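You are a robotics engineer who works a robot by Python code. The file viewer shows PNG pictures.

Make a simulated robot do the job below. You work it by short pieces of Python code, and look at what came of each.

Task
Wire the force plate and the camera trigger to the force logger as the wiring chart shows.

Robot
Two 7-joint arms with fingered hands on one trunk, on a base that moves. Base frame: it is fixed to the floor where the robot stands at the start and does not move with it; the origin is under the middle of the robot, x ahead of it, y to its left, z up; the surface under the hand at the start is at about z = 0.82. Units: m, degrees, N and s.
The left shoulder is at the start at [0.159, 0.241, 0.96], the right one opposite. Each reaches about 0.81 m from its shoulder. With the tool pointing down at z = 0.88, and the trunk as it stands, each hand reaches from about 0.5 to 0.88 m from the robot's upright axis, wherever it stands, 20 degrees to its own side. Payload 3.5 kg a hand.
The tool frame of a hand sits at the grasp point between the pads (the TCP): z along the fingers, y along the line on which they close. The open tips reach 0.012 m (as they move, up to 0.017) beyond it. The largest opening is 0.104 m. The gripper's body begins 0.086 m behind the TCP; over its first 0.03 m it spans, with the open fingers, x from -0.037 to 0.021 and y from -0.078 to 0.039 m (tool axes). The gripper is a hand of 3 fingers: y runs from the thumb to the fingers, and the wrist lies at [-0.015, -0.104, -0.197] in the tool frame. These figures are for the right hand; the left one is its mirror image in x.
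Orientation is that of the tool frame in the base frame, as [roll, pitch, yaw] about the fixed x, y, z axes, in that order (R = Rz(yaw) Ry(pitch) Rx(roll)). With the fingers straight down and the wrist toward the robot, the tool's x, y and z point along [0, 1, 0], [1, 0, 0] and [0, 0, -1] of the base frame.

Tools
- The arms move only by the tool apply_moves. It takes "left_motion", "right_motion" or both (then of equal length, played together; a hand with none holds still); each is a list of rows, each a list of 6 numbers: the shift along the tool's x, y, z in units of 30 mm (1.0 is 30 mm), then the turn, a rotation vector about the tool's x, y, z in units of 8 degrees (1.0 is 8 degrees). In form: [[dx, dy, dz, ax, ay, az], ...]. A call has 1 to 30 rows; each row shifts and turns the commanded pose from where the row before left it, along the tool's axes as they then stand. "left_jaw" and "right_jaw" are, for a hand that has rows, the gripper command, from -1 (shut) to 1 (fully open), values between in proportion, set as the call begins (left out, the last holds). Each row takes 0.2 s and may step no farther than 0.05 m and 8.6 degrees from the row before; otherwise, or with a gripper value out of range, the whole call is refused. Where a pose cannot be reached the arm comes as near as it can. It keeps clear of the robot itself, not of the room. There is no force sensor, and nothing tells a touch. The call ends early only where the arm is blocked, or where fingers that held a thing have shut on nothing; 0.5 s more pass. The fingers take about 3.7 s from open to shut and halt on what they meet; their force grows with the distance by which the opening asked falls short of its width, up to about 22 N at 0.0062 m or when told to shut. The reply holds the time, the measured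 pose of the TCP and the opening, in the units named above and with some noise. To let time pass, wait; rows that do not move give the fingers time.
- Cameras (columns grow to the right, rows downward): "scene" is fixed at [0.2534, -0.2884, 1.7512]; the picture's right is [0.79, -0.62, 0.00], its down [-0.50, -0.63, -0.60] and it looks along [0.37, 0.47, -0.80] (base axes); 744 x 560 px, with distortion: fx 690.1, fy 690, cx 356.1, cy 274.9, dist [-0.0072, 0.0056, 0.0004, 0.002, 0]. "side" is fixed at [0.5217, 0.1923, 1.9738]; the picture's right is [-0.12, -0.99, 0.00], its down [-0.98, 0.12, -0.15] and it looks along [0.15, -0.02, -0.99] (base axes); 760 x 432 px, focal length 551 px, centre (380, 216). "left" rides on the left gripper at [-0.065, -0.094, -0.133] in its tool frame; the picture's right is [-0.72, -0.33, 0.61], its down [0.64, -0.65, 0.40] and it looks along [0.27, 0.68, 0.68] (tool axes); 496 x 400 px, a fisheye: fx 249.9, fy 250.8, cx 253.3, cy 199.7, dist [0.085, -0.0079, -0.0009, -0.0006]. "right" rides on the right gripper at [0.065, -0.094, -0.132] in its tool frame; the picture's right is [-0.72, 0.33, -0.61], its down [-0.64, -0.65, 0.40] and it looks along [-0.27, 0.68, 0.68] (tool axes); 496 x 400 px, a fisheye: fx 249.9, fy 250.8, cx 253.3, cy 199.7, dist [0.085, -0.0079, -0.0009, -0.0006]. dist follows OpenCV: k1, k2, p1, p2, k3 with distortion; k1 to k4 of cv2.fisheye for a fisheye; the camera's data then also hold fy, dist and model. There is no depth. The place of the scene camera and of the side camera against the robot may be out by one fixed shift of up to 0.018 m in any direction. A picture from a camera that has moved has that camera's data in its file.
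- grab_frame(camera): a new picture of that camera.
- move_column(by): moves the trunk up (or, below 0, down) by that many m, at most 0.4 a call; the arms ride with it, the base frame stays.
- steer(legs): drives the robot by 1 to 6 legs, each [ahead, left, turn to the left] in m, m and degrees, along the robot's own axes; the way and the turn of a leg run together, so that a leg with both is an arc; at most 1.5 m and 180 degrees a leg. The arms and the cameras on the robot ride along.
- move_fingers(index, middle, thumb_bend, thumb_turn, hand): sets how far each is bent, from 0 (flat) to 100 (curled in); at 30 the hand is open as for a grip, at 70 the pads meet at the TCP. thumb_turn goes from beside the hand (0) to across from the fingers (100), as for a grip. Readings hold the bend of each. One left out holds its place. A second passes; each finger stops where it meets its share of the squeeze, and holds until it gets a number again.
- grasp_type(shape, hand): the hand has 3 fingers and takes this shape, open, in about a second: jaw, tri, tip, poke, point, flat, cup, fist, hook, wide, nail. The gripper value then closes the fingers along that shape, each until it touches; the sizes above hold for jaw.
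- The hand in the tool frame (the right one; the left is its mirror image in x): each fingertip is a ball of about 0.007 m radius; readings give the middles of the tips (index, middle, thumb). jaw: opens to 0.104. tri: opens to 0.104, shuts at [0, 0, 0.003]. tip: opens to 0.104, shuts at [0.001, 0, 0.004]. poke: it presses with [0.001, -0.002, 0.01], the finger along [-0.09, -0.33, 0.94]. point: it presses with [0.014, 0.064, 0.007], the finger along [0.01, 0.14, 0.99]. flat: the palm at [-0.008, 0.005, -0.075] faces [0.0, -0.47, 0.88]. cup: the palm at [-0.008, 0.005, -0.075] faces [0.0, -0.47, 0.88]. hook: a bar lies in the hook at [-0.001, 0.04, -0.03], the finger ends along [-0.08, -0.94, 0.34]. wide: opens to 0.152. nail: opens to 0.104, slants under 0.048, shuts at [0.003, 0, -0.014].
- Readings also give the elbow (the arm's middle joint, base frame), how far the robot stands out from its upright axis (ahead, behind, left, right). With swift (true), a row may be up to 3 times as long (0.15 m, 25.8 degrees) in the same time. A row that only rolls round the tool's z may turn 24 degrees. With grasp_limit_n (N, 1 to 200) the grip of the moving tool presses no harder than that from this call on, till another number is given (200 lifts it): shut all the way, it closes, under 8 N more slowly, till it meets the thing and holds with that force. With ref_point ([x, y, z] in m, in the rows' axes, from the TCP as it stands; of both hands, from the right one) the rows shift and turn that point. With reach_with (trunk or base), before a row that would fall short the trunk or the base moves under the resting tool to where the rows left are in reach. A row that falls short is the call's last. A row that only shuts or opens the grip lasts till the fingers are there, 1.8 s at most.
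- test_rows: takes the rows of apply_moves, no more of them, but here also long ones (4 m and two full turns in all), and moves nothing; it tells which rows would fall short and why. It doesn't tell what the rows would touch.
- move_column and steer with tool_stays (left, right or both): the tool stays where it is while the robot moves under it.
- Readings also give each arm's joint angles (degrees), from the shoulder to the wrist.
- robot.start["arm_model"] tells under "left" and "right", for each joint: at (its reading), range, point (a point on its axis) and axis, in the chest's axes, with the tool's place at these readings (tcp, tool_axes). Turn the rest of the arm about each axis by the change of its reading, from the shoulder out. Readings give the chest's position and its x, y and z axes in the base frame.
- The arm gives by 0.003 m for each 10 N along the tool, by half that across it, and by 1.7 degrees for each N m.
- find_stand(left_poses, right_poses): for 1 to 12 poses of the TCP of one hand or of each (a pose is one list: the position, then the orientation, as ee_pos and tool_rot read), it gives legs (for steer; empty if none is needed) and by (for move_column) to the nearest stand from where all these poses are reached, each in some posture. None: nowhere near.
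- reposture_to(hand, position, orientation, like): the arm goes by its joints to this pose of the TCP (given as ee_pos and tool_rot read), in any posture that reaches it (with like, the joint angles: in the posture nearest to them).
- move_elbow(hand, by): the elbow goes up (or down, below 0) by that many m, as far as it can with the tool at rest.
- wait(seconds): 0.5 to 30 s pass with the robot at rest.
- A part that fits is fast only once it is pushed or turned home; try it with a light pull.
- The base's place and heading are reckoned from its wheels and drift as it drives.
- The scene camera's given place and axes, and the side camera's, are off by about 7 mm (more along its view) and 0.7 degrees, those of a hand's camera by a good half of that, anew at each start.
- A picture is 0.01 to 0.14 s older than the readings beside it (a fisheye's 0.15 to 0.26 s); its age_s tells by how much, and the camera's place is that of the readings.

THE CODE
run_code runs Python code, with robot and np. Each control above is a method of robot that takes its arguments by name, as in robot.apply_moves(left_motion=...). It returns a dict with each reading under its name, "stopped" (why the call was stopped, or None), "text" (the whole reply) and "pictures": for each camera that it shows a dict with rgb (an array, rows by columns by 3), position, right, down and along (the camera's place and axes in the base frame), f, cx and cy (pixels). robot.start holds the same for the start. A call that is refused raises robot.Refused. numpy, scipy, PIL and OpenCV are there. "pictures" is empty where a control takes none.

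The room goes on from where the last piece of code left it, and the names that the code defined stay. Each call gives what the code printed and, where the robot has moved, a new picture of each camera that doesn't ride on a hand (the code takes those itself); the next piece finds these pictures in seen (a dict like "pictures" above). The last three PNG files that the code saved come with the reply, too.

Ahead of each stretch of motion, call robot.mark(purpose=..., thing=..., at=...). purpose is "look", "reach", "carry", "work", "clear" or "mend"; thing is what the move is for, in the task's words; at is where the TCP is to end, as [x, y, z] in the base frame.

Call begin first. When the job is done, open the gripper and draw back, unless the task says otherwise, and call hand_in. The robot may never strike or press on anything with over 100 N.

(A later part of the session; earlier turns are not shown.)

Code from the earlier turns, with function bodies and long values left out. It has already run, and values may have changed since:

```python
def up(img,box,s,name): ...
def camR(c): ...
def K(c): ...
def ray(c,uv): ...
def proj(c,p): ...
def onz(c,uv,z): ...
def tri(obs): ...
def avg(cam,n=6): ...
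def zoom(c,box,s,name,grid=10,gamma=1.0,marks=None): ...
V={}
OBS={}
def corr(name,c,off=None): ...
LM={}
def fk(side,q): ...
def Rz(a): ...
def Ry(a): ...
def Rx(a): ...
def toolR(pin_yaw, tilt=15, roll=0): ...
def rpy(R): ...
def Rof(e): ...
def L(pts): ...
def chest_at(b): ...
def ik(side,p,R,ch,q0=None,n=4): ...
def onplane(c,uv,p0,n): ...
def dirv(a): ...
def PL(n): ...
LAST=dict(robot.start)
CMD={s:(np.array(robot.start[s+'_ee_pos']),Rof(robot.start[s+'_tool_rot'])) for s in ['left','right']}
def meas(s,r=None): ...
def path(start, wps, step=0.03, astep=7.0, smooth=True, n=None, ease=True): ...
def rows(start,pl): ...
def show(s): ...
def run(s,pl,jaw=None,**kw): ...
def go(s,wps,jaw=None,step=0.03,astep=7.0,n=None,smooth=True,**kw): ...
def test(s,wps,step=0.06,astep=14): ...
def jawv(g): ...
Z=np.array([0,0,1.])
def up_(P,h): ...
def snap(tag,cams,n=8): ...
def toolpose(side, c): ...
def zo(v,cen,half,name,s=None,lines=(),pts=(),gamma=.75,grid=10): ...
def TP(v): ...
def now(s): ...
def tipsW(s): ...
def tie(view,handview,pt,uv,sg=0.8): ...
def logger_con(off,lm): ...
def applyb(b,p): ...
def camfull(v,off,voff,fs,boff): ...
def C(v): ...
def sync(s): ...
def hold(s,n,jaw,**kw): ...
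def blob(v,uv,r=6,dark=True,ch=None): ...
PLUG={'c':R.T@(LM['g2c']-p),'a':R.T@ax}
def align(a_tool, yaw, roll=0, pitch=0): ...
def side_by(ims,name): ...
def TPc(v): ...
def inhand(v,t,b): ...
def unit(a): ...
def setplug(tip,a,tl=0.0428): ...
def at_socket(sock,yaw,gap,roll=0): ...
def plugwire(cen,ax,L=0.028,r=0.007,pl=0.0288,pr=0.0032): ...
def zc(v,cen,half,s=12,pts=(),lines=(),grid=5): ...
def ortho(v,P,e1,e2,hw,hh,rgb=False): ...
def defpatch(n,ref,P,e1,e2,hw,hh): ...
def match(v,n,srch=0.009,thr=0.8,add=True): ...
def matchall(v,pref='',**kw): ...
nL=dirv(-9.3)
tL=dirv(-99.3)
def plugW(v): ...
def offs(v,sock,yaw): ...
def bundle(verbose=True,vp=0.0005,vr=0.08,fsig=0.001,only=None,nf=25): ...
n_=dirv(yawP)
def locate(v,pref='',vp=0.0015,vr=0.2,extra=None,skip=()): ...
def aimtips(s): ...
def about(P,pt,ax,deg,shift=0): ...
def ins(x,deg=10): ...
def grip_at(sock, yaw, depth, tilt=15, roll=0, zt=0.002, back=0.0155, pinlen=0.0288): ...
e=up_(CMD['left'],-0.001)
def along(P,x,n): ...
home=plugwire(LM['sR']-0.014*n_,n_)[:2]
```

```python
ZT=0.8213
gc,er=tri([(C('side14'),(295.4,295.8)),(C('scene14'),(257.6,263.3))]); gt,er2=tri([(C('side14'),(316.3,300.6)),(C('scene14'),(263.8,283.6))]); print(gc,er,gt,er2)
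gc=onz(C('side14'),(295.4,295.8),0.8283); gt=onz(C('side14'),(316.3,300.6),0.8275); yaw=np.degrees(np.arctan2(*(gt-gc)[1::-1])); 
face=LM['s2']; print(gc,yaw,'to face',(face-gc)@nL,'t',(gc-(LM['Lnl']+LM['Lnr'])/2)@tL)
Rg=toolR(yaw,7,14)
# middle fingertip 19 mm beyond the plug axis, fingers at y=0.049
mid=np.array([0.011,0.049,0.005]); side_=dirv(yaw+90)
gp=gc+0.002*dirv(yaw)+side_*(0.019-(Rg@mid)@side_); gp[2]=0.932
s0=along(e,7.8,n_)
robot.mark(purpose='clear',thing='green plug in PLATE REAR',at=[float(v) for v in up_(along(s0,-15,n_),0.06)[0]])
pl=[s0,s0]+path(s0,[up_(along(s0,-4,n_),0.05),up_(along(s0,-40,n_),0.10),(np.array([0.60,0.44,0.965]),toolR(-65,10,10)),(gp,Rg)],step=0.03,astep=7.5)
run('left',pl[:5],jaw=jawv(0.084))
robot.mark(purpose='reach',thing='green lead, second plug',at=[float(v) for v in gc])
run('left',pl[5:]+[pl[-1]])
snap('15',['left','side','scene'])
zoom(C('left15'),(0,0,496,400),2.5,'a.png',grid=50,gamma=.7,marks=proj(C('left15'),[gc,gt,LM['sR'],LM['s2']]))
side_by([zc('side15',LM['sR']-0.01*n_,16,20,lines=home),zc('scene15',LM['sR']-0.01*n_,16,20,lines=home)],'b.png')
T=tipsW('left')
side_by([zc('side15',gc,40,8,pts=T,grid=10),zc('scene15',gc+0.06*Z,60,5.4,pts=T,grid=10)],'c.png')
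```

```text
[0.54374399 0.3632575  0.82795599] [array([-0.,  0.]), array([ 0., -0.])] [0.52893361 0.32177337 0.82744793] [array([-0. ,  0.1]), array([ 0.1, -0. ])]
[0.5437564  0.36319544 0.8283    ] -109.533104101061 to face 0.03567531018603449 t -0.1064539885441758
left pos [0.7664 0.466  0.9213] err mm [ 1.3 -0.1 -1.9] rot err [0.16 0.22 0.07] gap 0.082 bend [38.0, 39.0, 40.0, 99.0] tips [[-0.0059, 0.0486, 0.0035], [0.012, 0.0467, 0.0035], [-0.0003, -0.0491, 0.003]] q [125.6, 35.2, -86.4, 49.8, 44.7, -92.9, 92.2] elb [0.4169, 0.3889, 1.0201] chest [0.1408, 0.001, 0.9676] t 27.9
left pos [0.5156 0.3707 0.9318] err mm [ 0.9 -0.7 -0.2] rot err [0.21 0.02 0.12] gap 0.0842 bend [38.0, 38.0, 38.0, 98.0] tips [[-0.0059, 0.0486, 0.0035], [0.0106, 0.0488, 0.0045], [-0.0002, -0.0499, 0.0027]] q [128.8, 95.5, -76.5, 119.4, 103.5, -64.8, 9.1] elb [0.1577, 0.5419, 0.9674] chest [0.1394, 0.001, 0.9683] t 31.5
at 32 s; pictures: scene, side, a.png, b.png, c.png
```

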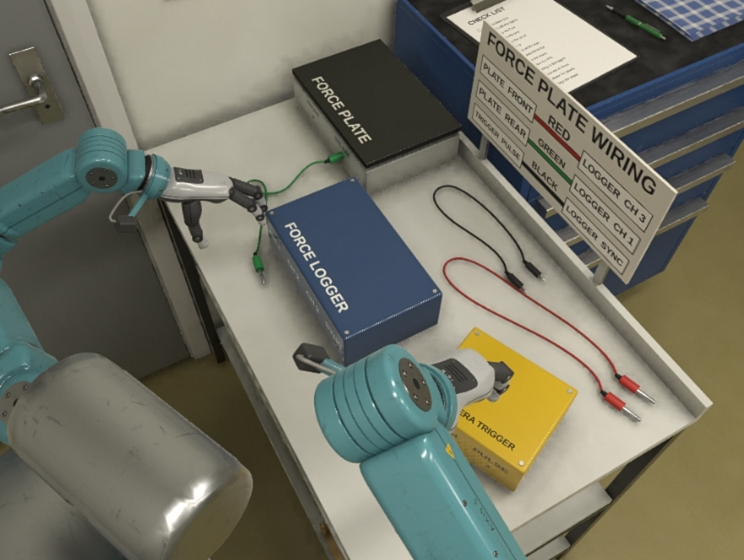

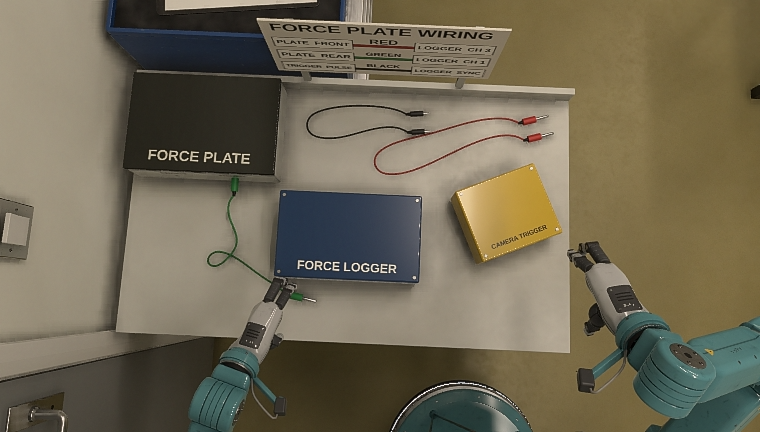

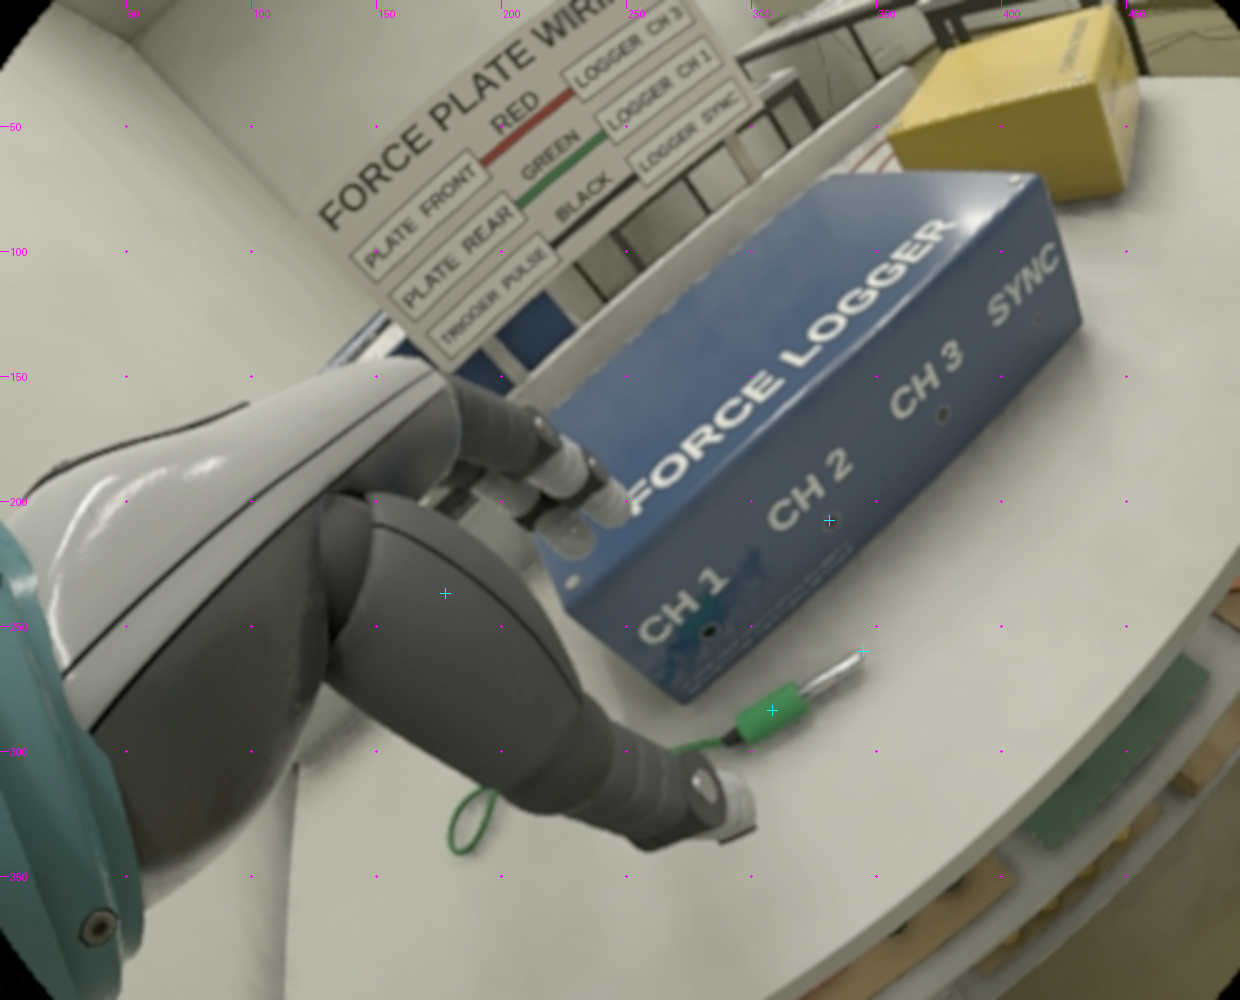

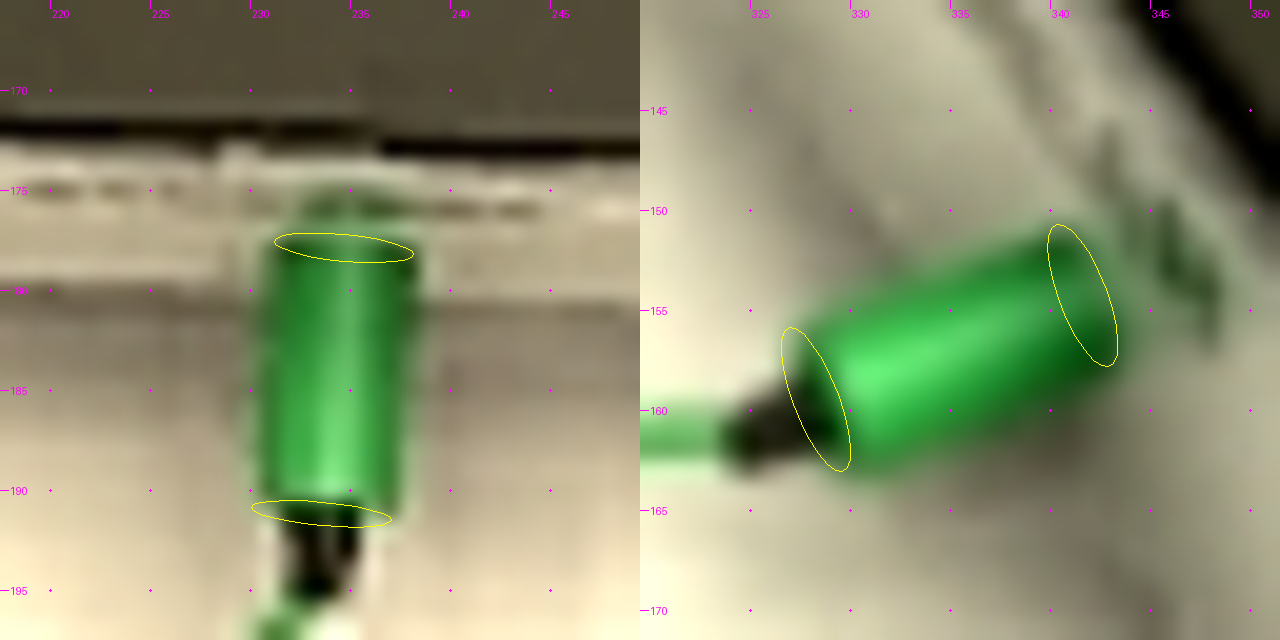

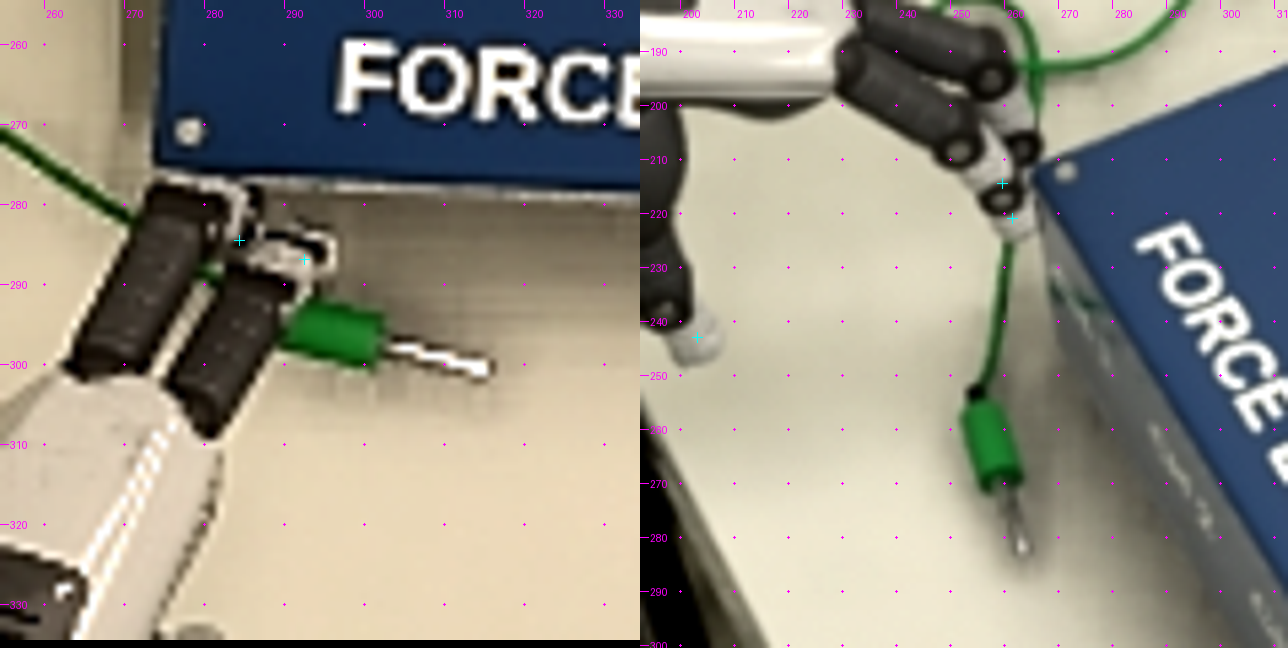

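```python
locate('left15','xL,yL,xT',skip=('xL0',))
for n in ['s2','s3','sS']: OBS['left15'][n]=blob('left15',LM[n],5,ch=2)
OBS['left15']['Lnl']=blob('left15',LM['Lnl'],5,dark=False)
for v in ['left7','left8','left9','left10','left11','left12','left13','left14']: OBS.pop(v,None)
bundle(vp=0.001,vr=0.12,only=['s'])
b=blob('left15',(283,252),6,ch=2); s1=onplane(C('left15'),b,LM['s2'],nL); print(b,s1,2*LM['s2']-LM['s3'],LM['s2']+(LM['s2']-LM['sS'])/2)
OBS['left15']['s1']=b; LM['s1']=s1
defpatch('yL1','left15',s1+0.02*Z,tL,-Z,0.025,0.011)
for uv,z in [((275,276.5),.965),((282,277.3),.965),((286,278),.95)]:
    q=onz(C('side15'),uv,z); print((LM['s2']-q)@nL,(q-LM['s1'])@tL)
print((T-gc)@side_,(T-gc)@dirv(yaw),T[:,2],(LM['s2']-T)@nL)
side_by([zc('left15',gc,45,10,lines=plugwire(gc,gt-gc),pts=[s1]),zc('scene15',T[2],12,18,pts=T)],'a.png')
```

```text
left15 ['xL1', 'xL2', 'xL3', 'yL2', 'yL3', 'yLS'] cost 0.4 fit-reported [0.7 0.  0.2] [ 0.01 -0.04 -0.12]
cost 63.2
scene [  0.2  -2.5 -16.4] [-0.88 -0.36  0.04]
side [0.  1.5 4. ] [-0.2   0.05 -0.04]
left [ 2.8 -1.6  5.2] [ 0.16 -0.24  0.08]
right [ -0.3  -0.2 -11.1] [-0.08 -0.11  0.11]
left4 [-0.4  0.1  0.1] [ 0.29  0.04 -0.08]
left5 [-3.8  0.3 -0.7] [-0.09  0.03  0.  ]
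left6 [ 0.6 -0.4 -0.4] [ 0.03 -0.    0.  ]
left15 [ 0.3  0.  -0.1] [-0.   -0.03 -0.09]
s2 [0.5674 0.2872 0.8518] [0.7 0.5 1. ] {'left0': 0.5, 'left1': 0.0, 'left2': 0.1, 'left3': 0.1, 'left15': 0.1}
s3 [0.556  0.218  0.8517] [0.7 0.6 1. ] {'left0': 0.2, 'left1': 0.1, 'left2': 0.1, 'left3': 0.1, 'left15': 0.1}
sF [0.8183 0.5798 0.8533] [1.  1.2 1.2] {'side0': 0.5, 'scene0': 0.3, 'left1': 0.3, 'left4': 0.2}
sP [ 0.5931 -0.1358  0.8511] [1.3 0.9 2.1] {'scene0': 0.2, 'right0': 0.3}
sR [0.7984 0.4611 0.8535] [0.8 0.9 1.2] {'side0': 0.1, 'scene0': 0.1, 'right0': 0.0, 'left4': 0.2, 'left5': 0.2, 'left6': 0.3}
sS [0.5445 0.149  0.8516] [0.7 0.8 1. ] {'left1': 0.1, 'left2': 0.0, 'left3': 0.1, 'left15': 0.2}
(np.float64(283.38), np.float64(252.28)) [0.57867269 0.35614652 0.8520444 ] [0.57880444 0.3563584  0.85182348] [0.57883806 0.35628994 0.85183425]
0.0019978184080818415 -0.01990315020749853
0.0028703969112983054 -0.0071238345182746115
0.003405382031363421 -0.002342479775622021
[ 0.01828864  0.01915561 -0.07736277] [ 0.00766061 -0.00860615  0.00212159] [0.94074927 0.93793308 0.91718007] [0.01895968 0.01521665 0.11210555]
at 32 s; pictures: a.png
```

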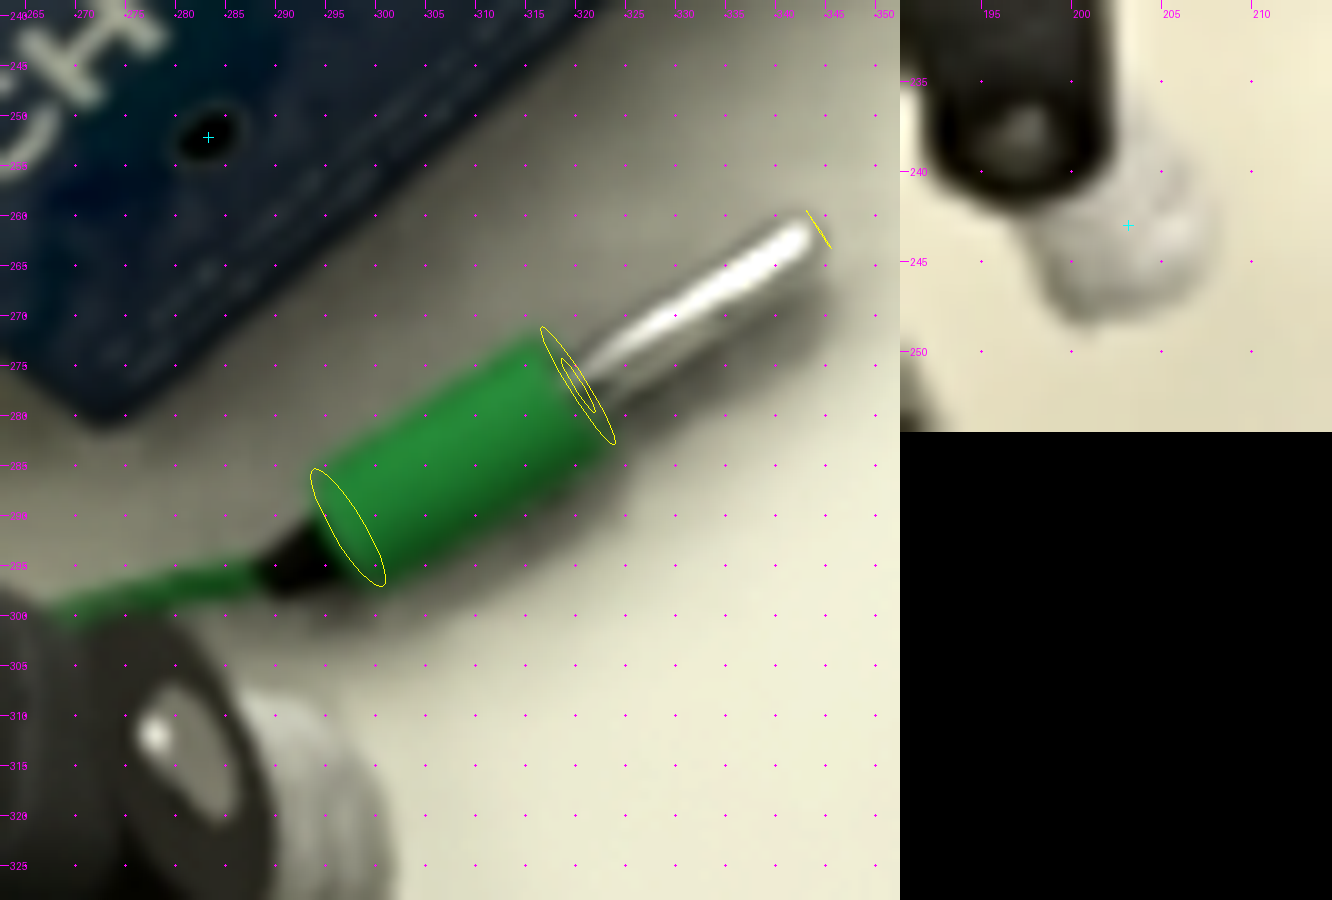

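```python
def syncv(s,v): CMD[s]=TPc(v)
syncv('left','left15')
Rg=toolR(-106.5,6,1.5); mid=np.array([0.011,0.059,0.004])
gp=gc+side_*0.0142-0.0095*dirv(yaw)-Rg@mid; gp[2]=0.8358
print(gp,np.array([[-.006,.059,.003],mid,[0,-.06,.002]])@Rg.T+gp)
robot.mark(purpose='reach',thing='green lead, second plug',at=[float(v) for v in gp])
top=(gp+0.088*Z-0.002*side_,Rg)
pl=path(CMD['left'],[top],n=3)+path(top,[(gp+0.02*Z-0.001*side_,Rg),(gp,Rg)],step=0.018)
run('left',pl,jaw=1)
robot.mark(purpose='reach',thing='green plug, drawn clear of the logger by the closing fingers',at=[float(v) for v in gp])
run('left',[CMD['left']]*2,jaw=jawv(0.024))
snap('16',['left','side','scene'])
locate('left16','xL,yL',skip=('xL0','yL1'))
def tipsV(v):
    p,R=TPc(v); return np.array(LAST[V[v][0]+'_fingertips'])@R.T+p
T=tipsV('left16'); print(T)
zo('left16',gp,60,'a.png',pts=T)
side_by([zc('side16',gp,25,13,pts=T),zc('scene16',gp,25,13,pts=T)],'b.png')
```

```text
[0.50064752 0.37410186 0.8358    ] [[0.55547382 0.3513111  0.83498885]
 [0.56031551 0.36740091 0.8322183 ]
 [0.4431286  0.3909217  0.83224102]]
left pos [0.5006 0.3722 0.8365] err mm [-0.  -1.9  0.7] rot err [ 0.02  0.42 -0.09] gap 0.098 bend [31.0, 30.0, 33.0, 97.0] tips [[-0.0067, 0.0576, 0.0031], [0.011, 0.0588, 0.0036], [-0.0002, -0.0593, 0.0018]] q [118.5, 96.0, -80.9, 124.0, 94.8, -64.0, 14.5] elb [0.1519, 0.544, 0.9675] chest [0.1394, 0.001, 0.9683] t 33.7
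left pos [0.5006 0.3724 0.8368] err mm [-0.  -1.7  1. ] rot err [0.02 0.42 0.01] gap 0.0256 bend [61.0, 61.0, 60.0, 100.0] tips [[-0.0061, 0.019, 0.0036], [0.0109, 0.0187, 0.0043], [0.0002, -0.021, 0.0033]] q [118.6, 96.0, -80.9, 124.0, 94.8, -64.1, 14.6] elb [0.1519, 0.544, 0.9675] chest [0.1394, 0.001, 0.9683] t 36.0
left16 ['xL1', 'yL2', 'yL3'] cost 0.3 fit-reported [ 0.8  0.5 -0.4] [-0.04 -0.05  0.02]
[[0.51553067 0.36210841 0.83351756]
 [0.52009858 0.37830966 0.83102084]
 [0.47901093 0.37956581 0.832365  ]]
at 36 s; pictures: scene, side, a.png, b.png
```

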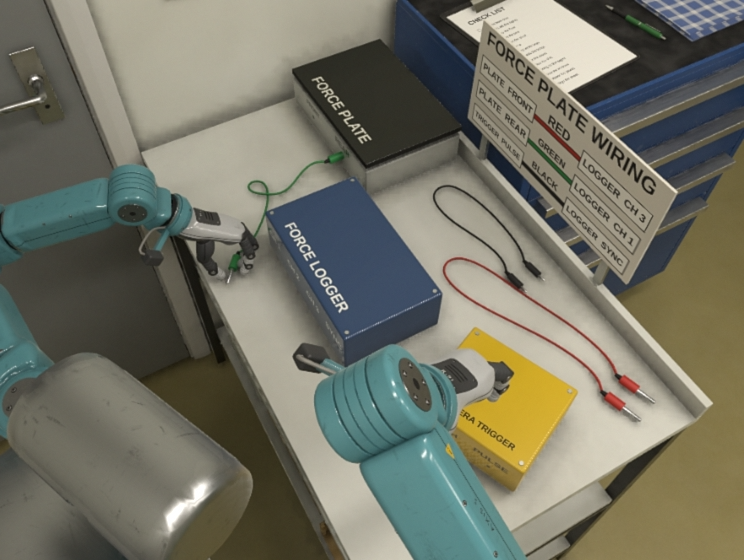

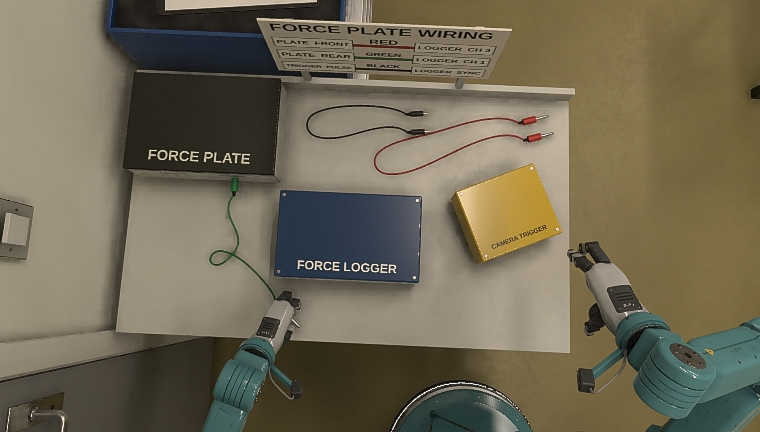

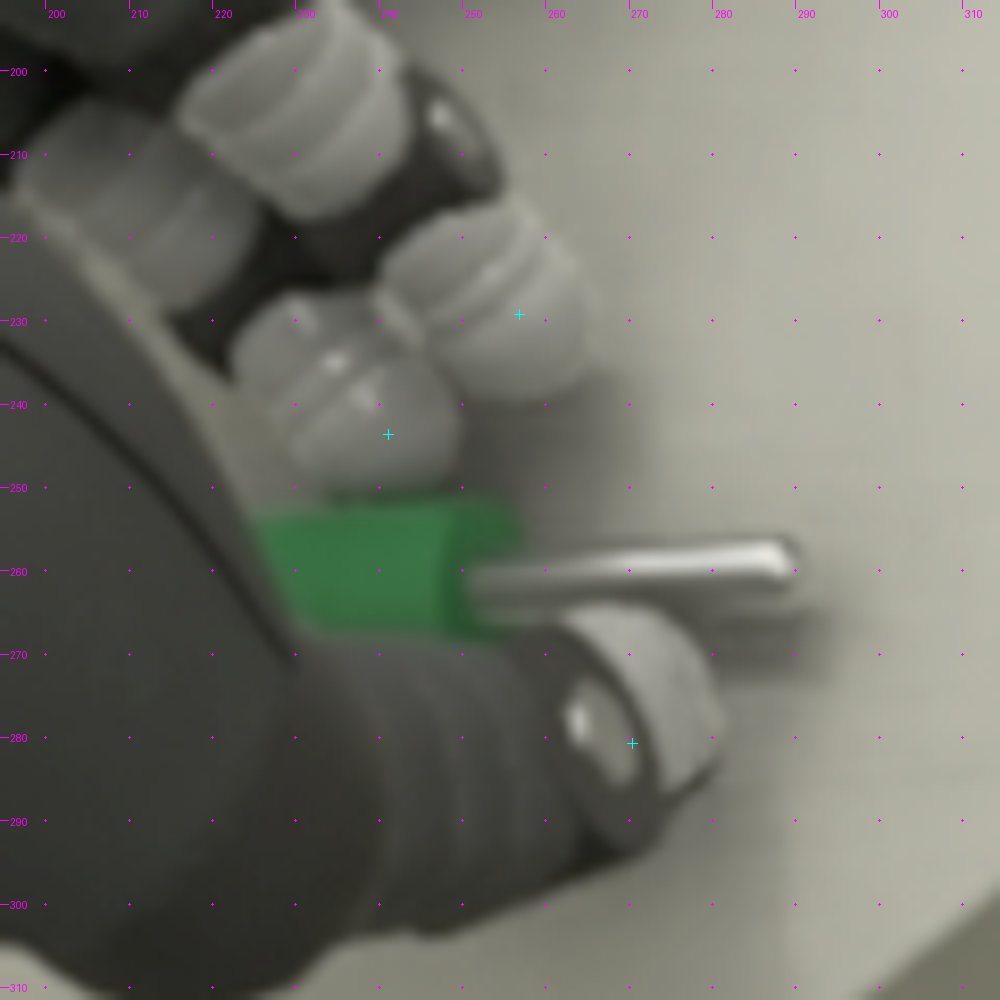

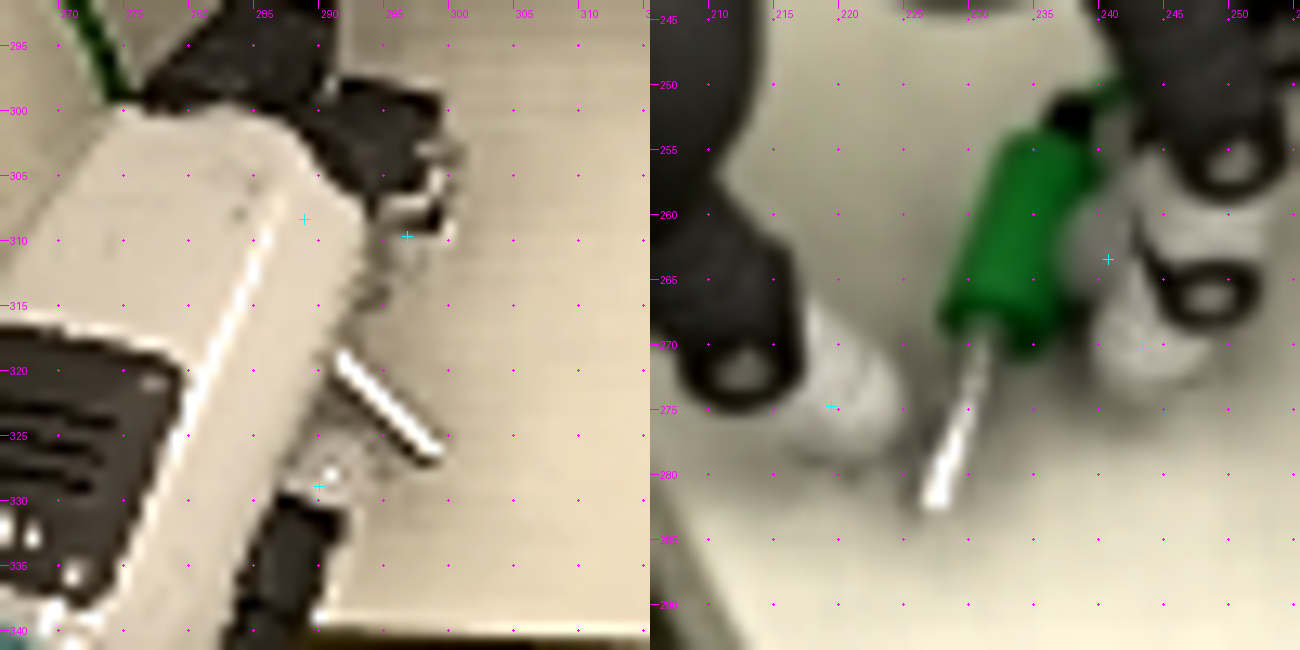

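```python
pt,er=tri([(C('side16'),(299.4,327.2)),(C('scene16'),(227.3,283.2)),(C('left16'),(290.0,260.7))]); print(pt,er)
pb,er=tri([(C('scene16'),(231.9,268.6)),(C('left16'),(253.2,261.6))]); print(pb,er)
pb2=onz(C('left16'),(253.2,261.6),0.8283); gc=onz(C('scene16'),(234.0,262.0),0.8283); print(pb2,gc)
a=unit(pt-pb2); yaw=np.degrees(np.arctan2(a[1],a[0])); gc=pb2-0.014*dirv(yaw); print(yaw,gc)
def pick_pose(gc,yaw,side='left',tilt=6,roll=0,back=0.001,dz=0.0052):
    return (gc-back*dirv(yaw)+dz*Z,toolR(yaw,tilt,roll))
syncv('left','left16')
e=pick_pose(gc,yaw,roll=-2)
pl=path(CMD['left'],[((CMD['left'][0]+e[0])/2+0.006*Z+0.002*dirv(yaw+90),toolR((yaw-106.5)/2,6,0)),e],step=0.008,astep=6)
tl=np.array(LAST['left_fingertips'])
for p,R in pl: print(np.round((tl@R.T+p-gc)@dirv(yaw+90)*1e3,1),np.round((tl@R.T+p-gc)@dirv(yaw)*1e3,1),np.round((tl@R.T+p-gc)[:,2]*1e3,1))
print(robot.test_rows(left_motion=rows(CMD['left'],pl+[up_(e,0.03),grip_at(LM['s1'],-9.35,-0.02,8,0),grip_at(LM['s1'],-9.35,0.036,8,0)]))['text'])
for tilt,roll in [(8,0),(8,8),(8,-8),(15,0),(15,10)]:
    print(tilt,roll,[ik('left',*grip_at(LM['s1'],-9.35,d,tilt,roll),chest_at((0,0,0)),q0=[138,66,-101,131,69,-113,143],n=1)[:2] for d in(-0.02,0.02)])
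```

```text
[0.48095783 0.36139773 0.82681144] [array([-0.1, -0.5]), array([-0.6, -0.1]), array([ 1.3, -0.5])]
[0.50347427 0.38107955 0.82726444] [array([-0. ,  0.1]), array([-0.2, -0. ])]
[0.50256056 0.38076615 0.8283    ] [0.51351044 0.39011598 0.8283    ]
-138.1214783356192 [0.51298443 0.39011189 0.8283    ]
[ 22.8  14.5 -15.2] [15.8  1.2 29.6] [5.9 3.5 4.9]
[ 23.2  16.2 -16. ] [13.9 -1.4 24.2] [7.3 4.8 6.6]
[ 23.2  17.6 -16.7] [12.1 -3.8 18.7] [8.1 5.6 7.6]
[ 22.6  18.5 -17.8] [10.2 -6.1 13.1] [7.5 5.  7.4]
[ 21.4  18.7 -19.1] [ 8.3 -8.3  7.6] [5.5 3.  5.8]
[ 19.8  18.6 -20.5] [  6.4 -10.4   2. ] [2.9 0.5 3.7]
[ 18.9  18.5 -21.1] [  5.4 -11.4  -0.9] [ 1.6 -0.9  2.6]
every row is in reach
left fingertips at the last pose, as now bent (base frame): [[0.58, 0.374, 0.852], [0.564, 0.377, 0.849], [0.568, 0.337, 0.852]]
8 0 [(np.float64(0.0), array([ 143,   64, -106,  127,   76, -115,  137])), (np.float64(0.0), array([ 142,   59, -107,  118,   75, -112,  134]))]
8 8 [(np.float64(0.0), array([ 151,   59, -118,  129,   75, -115,  142])), (np.float64(0.0), array([ 145,   54, -114,  120,   72, -114,  138]))]
8 -8 [(np.float64(0.0), array([ 139,   69,  -99,  124,   80, -113,  132])), (np.float64(0.0), array([ 139,   62, -102,  115,   78, -109,  130]))]
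15 0 [(np.float64(0.0), array([ 138,   69, -100,  132,   71, -115,  140])), (np.float64(0.0), array([ 138,   63, -102,  124,   69, -111,  138]))]
15 10 [(np.float64(0.0), array([ 150,   61, -118,  135,   69, -115,  147])), (np.float64(0.0), array([ 142,   57, -111,  126,   65, -115,  143]))]
at 36 s; pictures: scene, side
```

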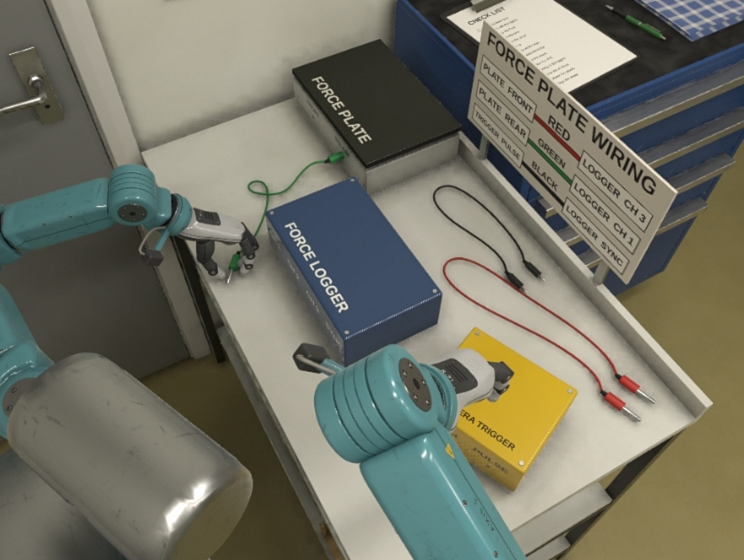

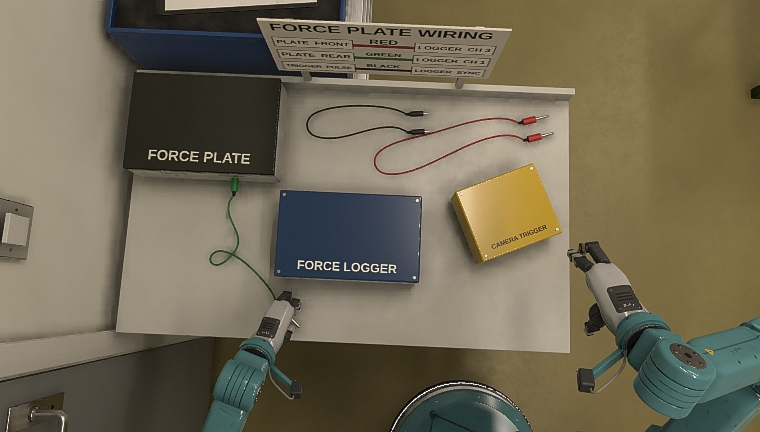

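```python
robot.mark(purpose='reach',thing='green lead, second plug',at=[float(v) for v in e[0]])
run('left',pl+[e])
snap('17',['left','side','scene'],4)
locate('left17','xL,yL',skip=('xL0','yL1'))
T=tipsV('left17'); print(T,(TPc('left17')[0]-e[0])*1e3)
zo('left17',gc,60,'a.png',pts=T,lines=plugwire(gc,dirv(yaw)))
side_by([zc('side17',gc,25,13,pts=T,lines=plugwire(gc,dirv(yaw))),zc('scene17',gc,25,13,pts=T,lines=plugwire(gc,dirv(yaw)))],'b.png')
```

```text
left pos [0.5148 0.3893 0.8331] err mm [ 1.1 -1.5 -0.4] rot err [-0.07  0.21 -0.2 ] gap 0.0251 bend [61.0, 61.0, 60.0, 100.0] tips [[-0.0061, 0.019, 0.0036], [0.0109, 0.0187, 0.0043], [0.0002, -0.021, 0.0033]] q [116.1, 85.7, -79.9, 102.6, 115.7, -75.3, -29.3] elb [0.2109, 0.5383, 0.9687] chest [0.1393, 0.001, 0.9683] t 37.9
left17 ['xL1', 'yL2', 'yL3', 'yLS'] cost 1.4 fit-reported [ 1.6 -0.2  0. ] [-0.13 -0.15 -0.03]
[[0.52270989 0.37224854 0.83096074]
 [0.53501119 0.38374284 0.82848308]
 [0.50077426 0.40627347 0.83191576]] [ 1.20706545 -0.14486773  1.02318047]
at 38 s; pictures: scene, side, a.png, b.png
```

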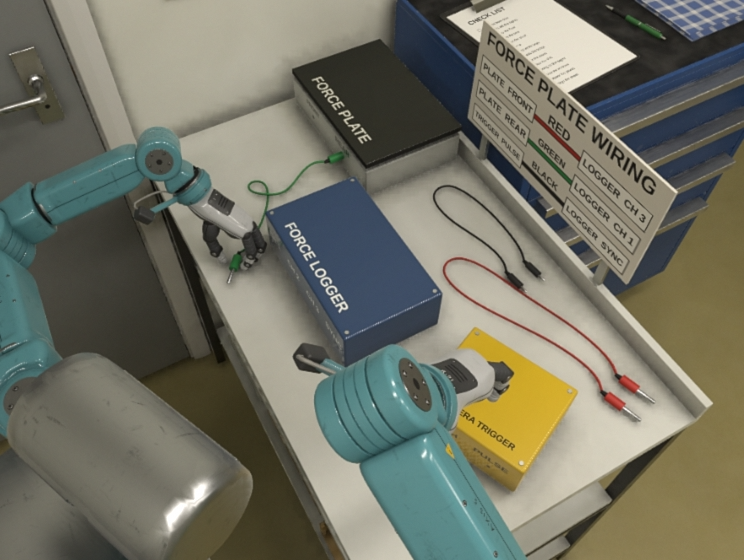

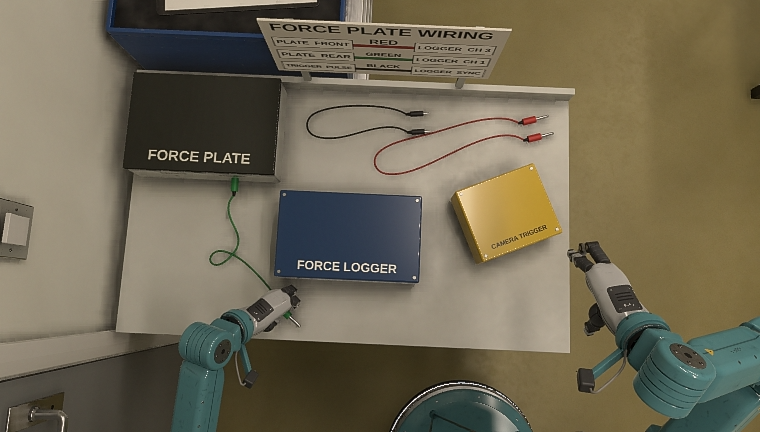

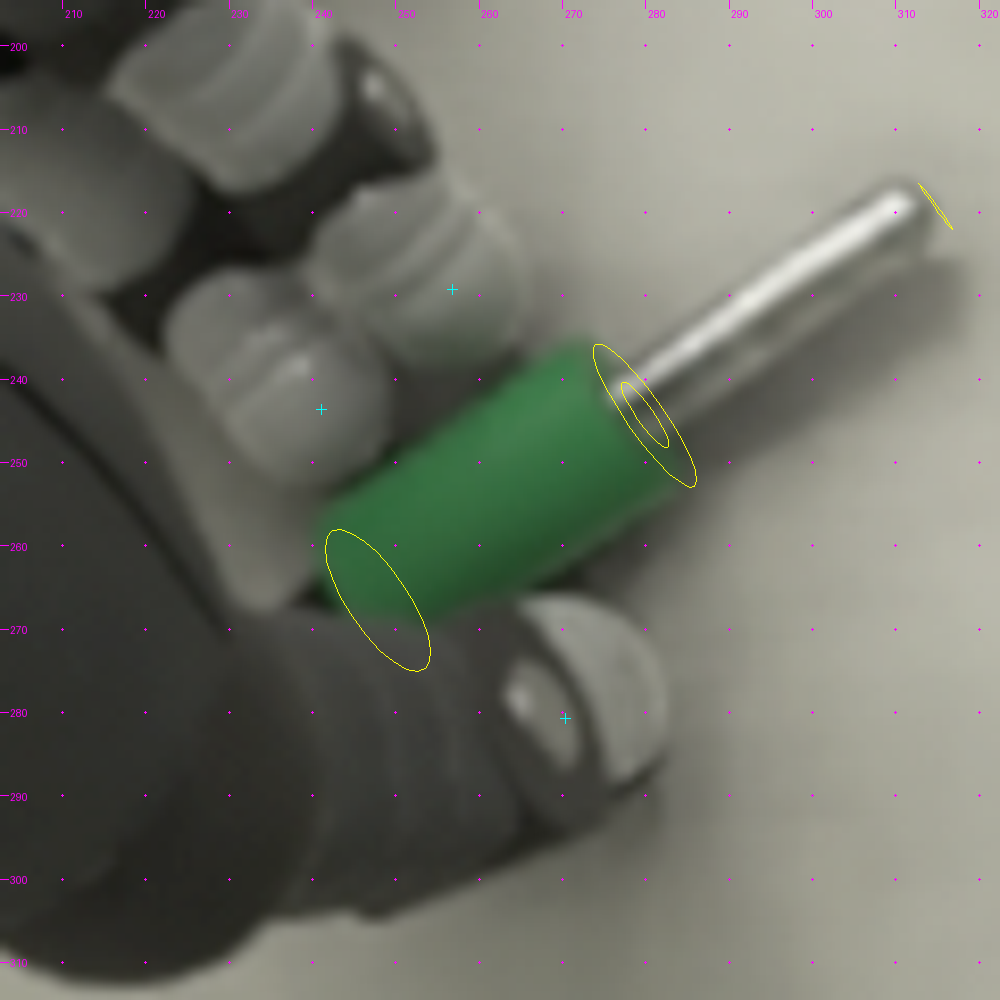

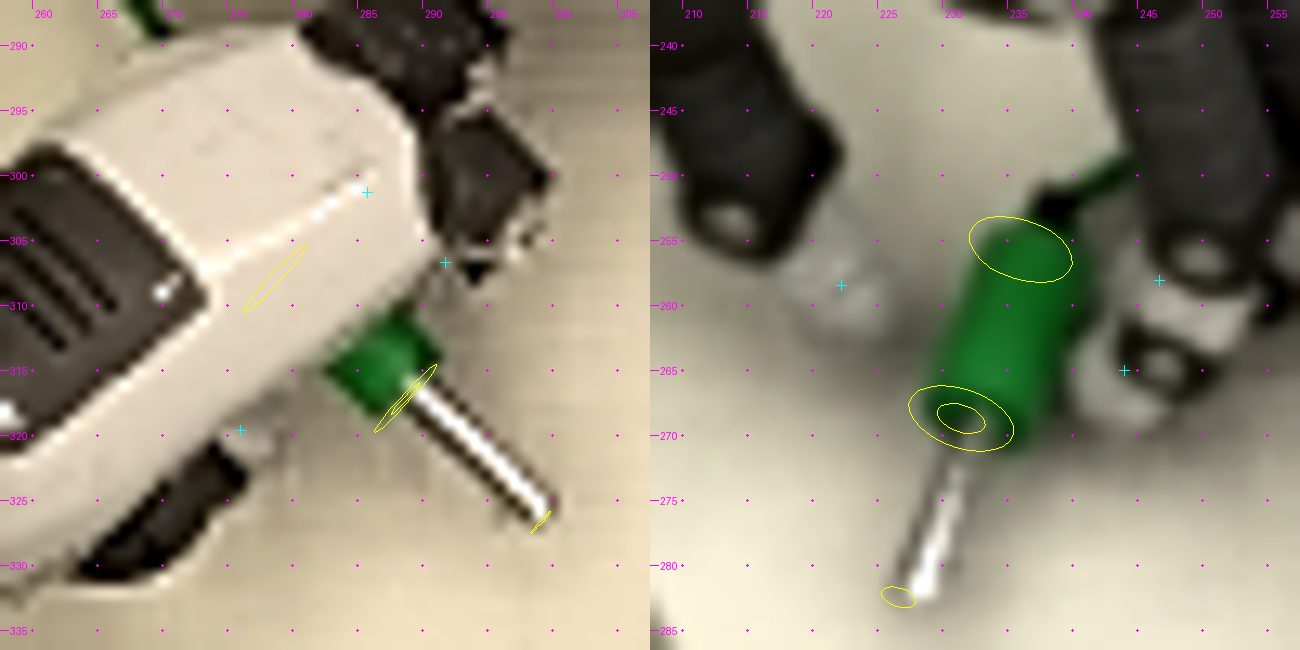

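```python
e=(e[0]-0.001*dirv(yaw)+0.0003*dirv(yaw+90),e[1])
run('left',[e],jaw=None); hold('left',1,-1)
snap('18',['left'],4); locate('left18','xL,yL',skip=('xL0','yL1'))
yawL=-9.35; nL=dirv(yawL); tL=dirv(yawL-90)
p,R=TPc('left18'); a=R.T@dirv(yaw); a[1]=0; a[2]+=0.015; a=unit(a)
c_=np.array([-0.0015,0,(p[2]-0.8283)]); setplug(c_+0.0428*a,a); print(PLUG)
s0=CMD['left']; e=at_socket(LM['s1'],yawL,0.016,roll=-4)
robot.mark(purpose='carry',thing='green plug to LOGGER CH 1',at=[float(v) for v in e[0]])
pl=[up_(s0,0.005),up_(s0,0.013)]
pl+=path(pl[-1],[(np.array([0.508,0.388,0.865]),toolR(-120,6,-2)),(np.array([0.503,0.378,0.868]),toolR(-60,7,-3)),along(e,-7,nL),e],step=0.012,astep=7.5)
run('left',pl+[e,e])
snap('19',['left','side','scene','right'])
locate('left19','xL')
offs('left19',LM['s1'],yawL)
pc,pa=plugW('left19')
zoom(C('left19'),(0,0,496,400),2.5,'a.png',grid=50,gamma=.7,marks=proj(C('left19'),[LM[n] for n in ['s1','Lfl','Lnl','sR','sF']]))
side_by([zc('left19',pc+0.03*pa,42,9,lines=plugwire(pc,pa),pts=[LM['s1']],grid=10),zc('left18',(298,230),42,7,grid=10)],'b.png')
side_by([zc(v,pc+0.035*pa,16,14,lines=plugwire(pc,pa),pts=[LM['s1']]) for v in ['side19','scene19']],'c.png')
```

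```text
left pos [0.5138 0.3899 0.8346] err mm [-0.9 -1.3  1.1] rot err [-0.01 -0.   -0.09] gap 0.0251 bend [61.0, 61.0, 60.0, 100.0] tips [[-0.0061, 0.019, 0.0036], [0.0109, 0.0187, 0.0043], [0.0002, -0.021, 0.0033]] q [116.1, 85.7, -79.9, 102.3, 115.7, -75.3, -29.4] elb [0.2109, 0.5383, 0.9687] chest [0.1394, 0.001, 0.9683] t 38.3
left pos [0.5138 0.3899 0.8351] err mm [-0.9 -1.3  1.6] rot err [-0.01 -0.   -0.09] gap 0.0092 bend [68.0, 67.0, 66.0, 100.0] tips [[-0.0063, 0.0114, 0.0025], [0.0113, 0.0129, 0.0044], [-0.0006, -0.0107, 0.0025]] q [116.2, 85.6, -79.9, 102.3, 115.7, -75.4, -29.3] elb [0.2109, 0.5383, 0.9687] chest [0.1393, 0.0009, 0.9684] t 39.8
left18 ['xL1', 'yL2', 'yL3', 'yLS'] cost 1.0 fit-reported [ 0.1  0.8 -0.6] [-0.15  0.01  0.18]
{'c': array([-0.0015   ,  0.       ,  0.0060935]), 'a': array([-0.99282399,  0.        ,  0.11958481]), 't': array([-0.04399287,  0.        ,  0.01121173])}
left pos [0.5182 0.3655 0.8586] err mm [-0.3 -1.   0.7] rot err [-0.06  0.06 -0.24] gap 0.0086 bend [68.0, 67.0, 67.0, 100.0] tips [[-0.0063, 0.0114, 0.0025], [0.0106, 0.011, 0.0038], [-0.0007, -0.0114, 0.0022]] q [137.6, 65.6, -98.3, 123.6, 77.8, -115.8, 132.9] elb [0.2961, 0.5027, 1.0184] chest [0.1402, 0.0002, 0.9704] t 44.5
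left19 ['xL0'] cost 0.1 fit-reported [-0.2  0.4  0.1] [ 0.   -0.02 -0.  ]
tip - socket: along -15.8 left -0.8 up 1.0 mm; yaw err -0.2 pitch 0.1
at 44 s; pictures: scene, side, a.png, b.png, c.png
```

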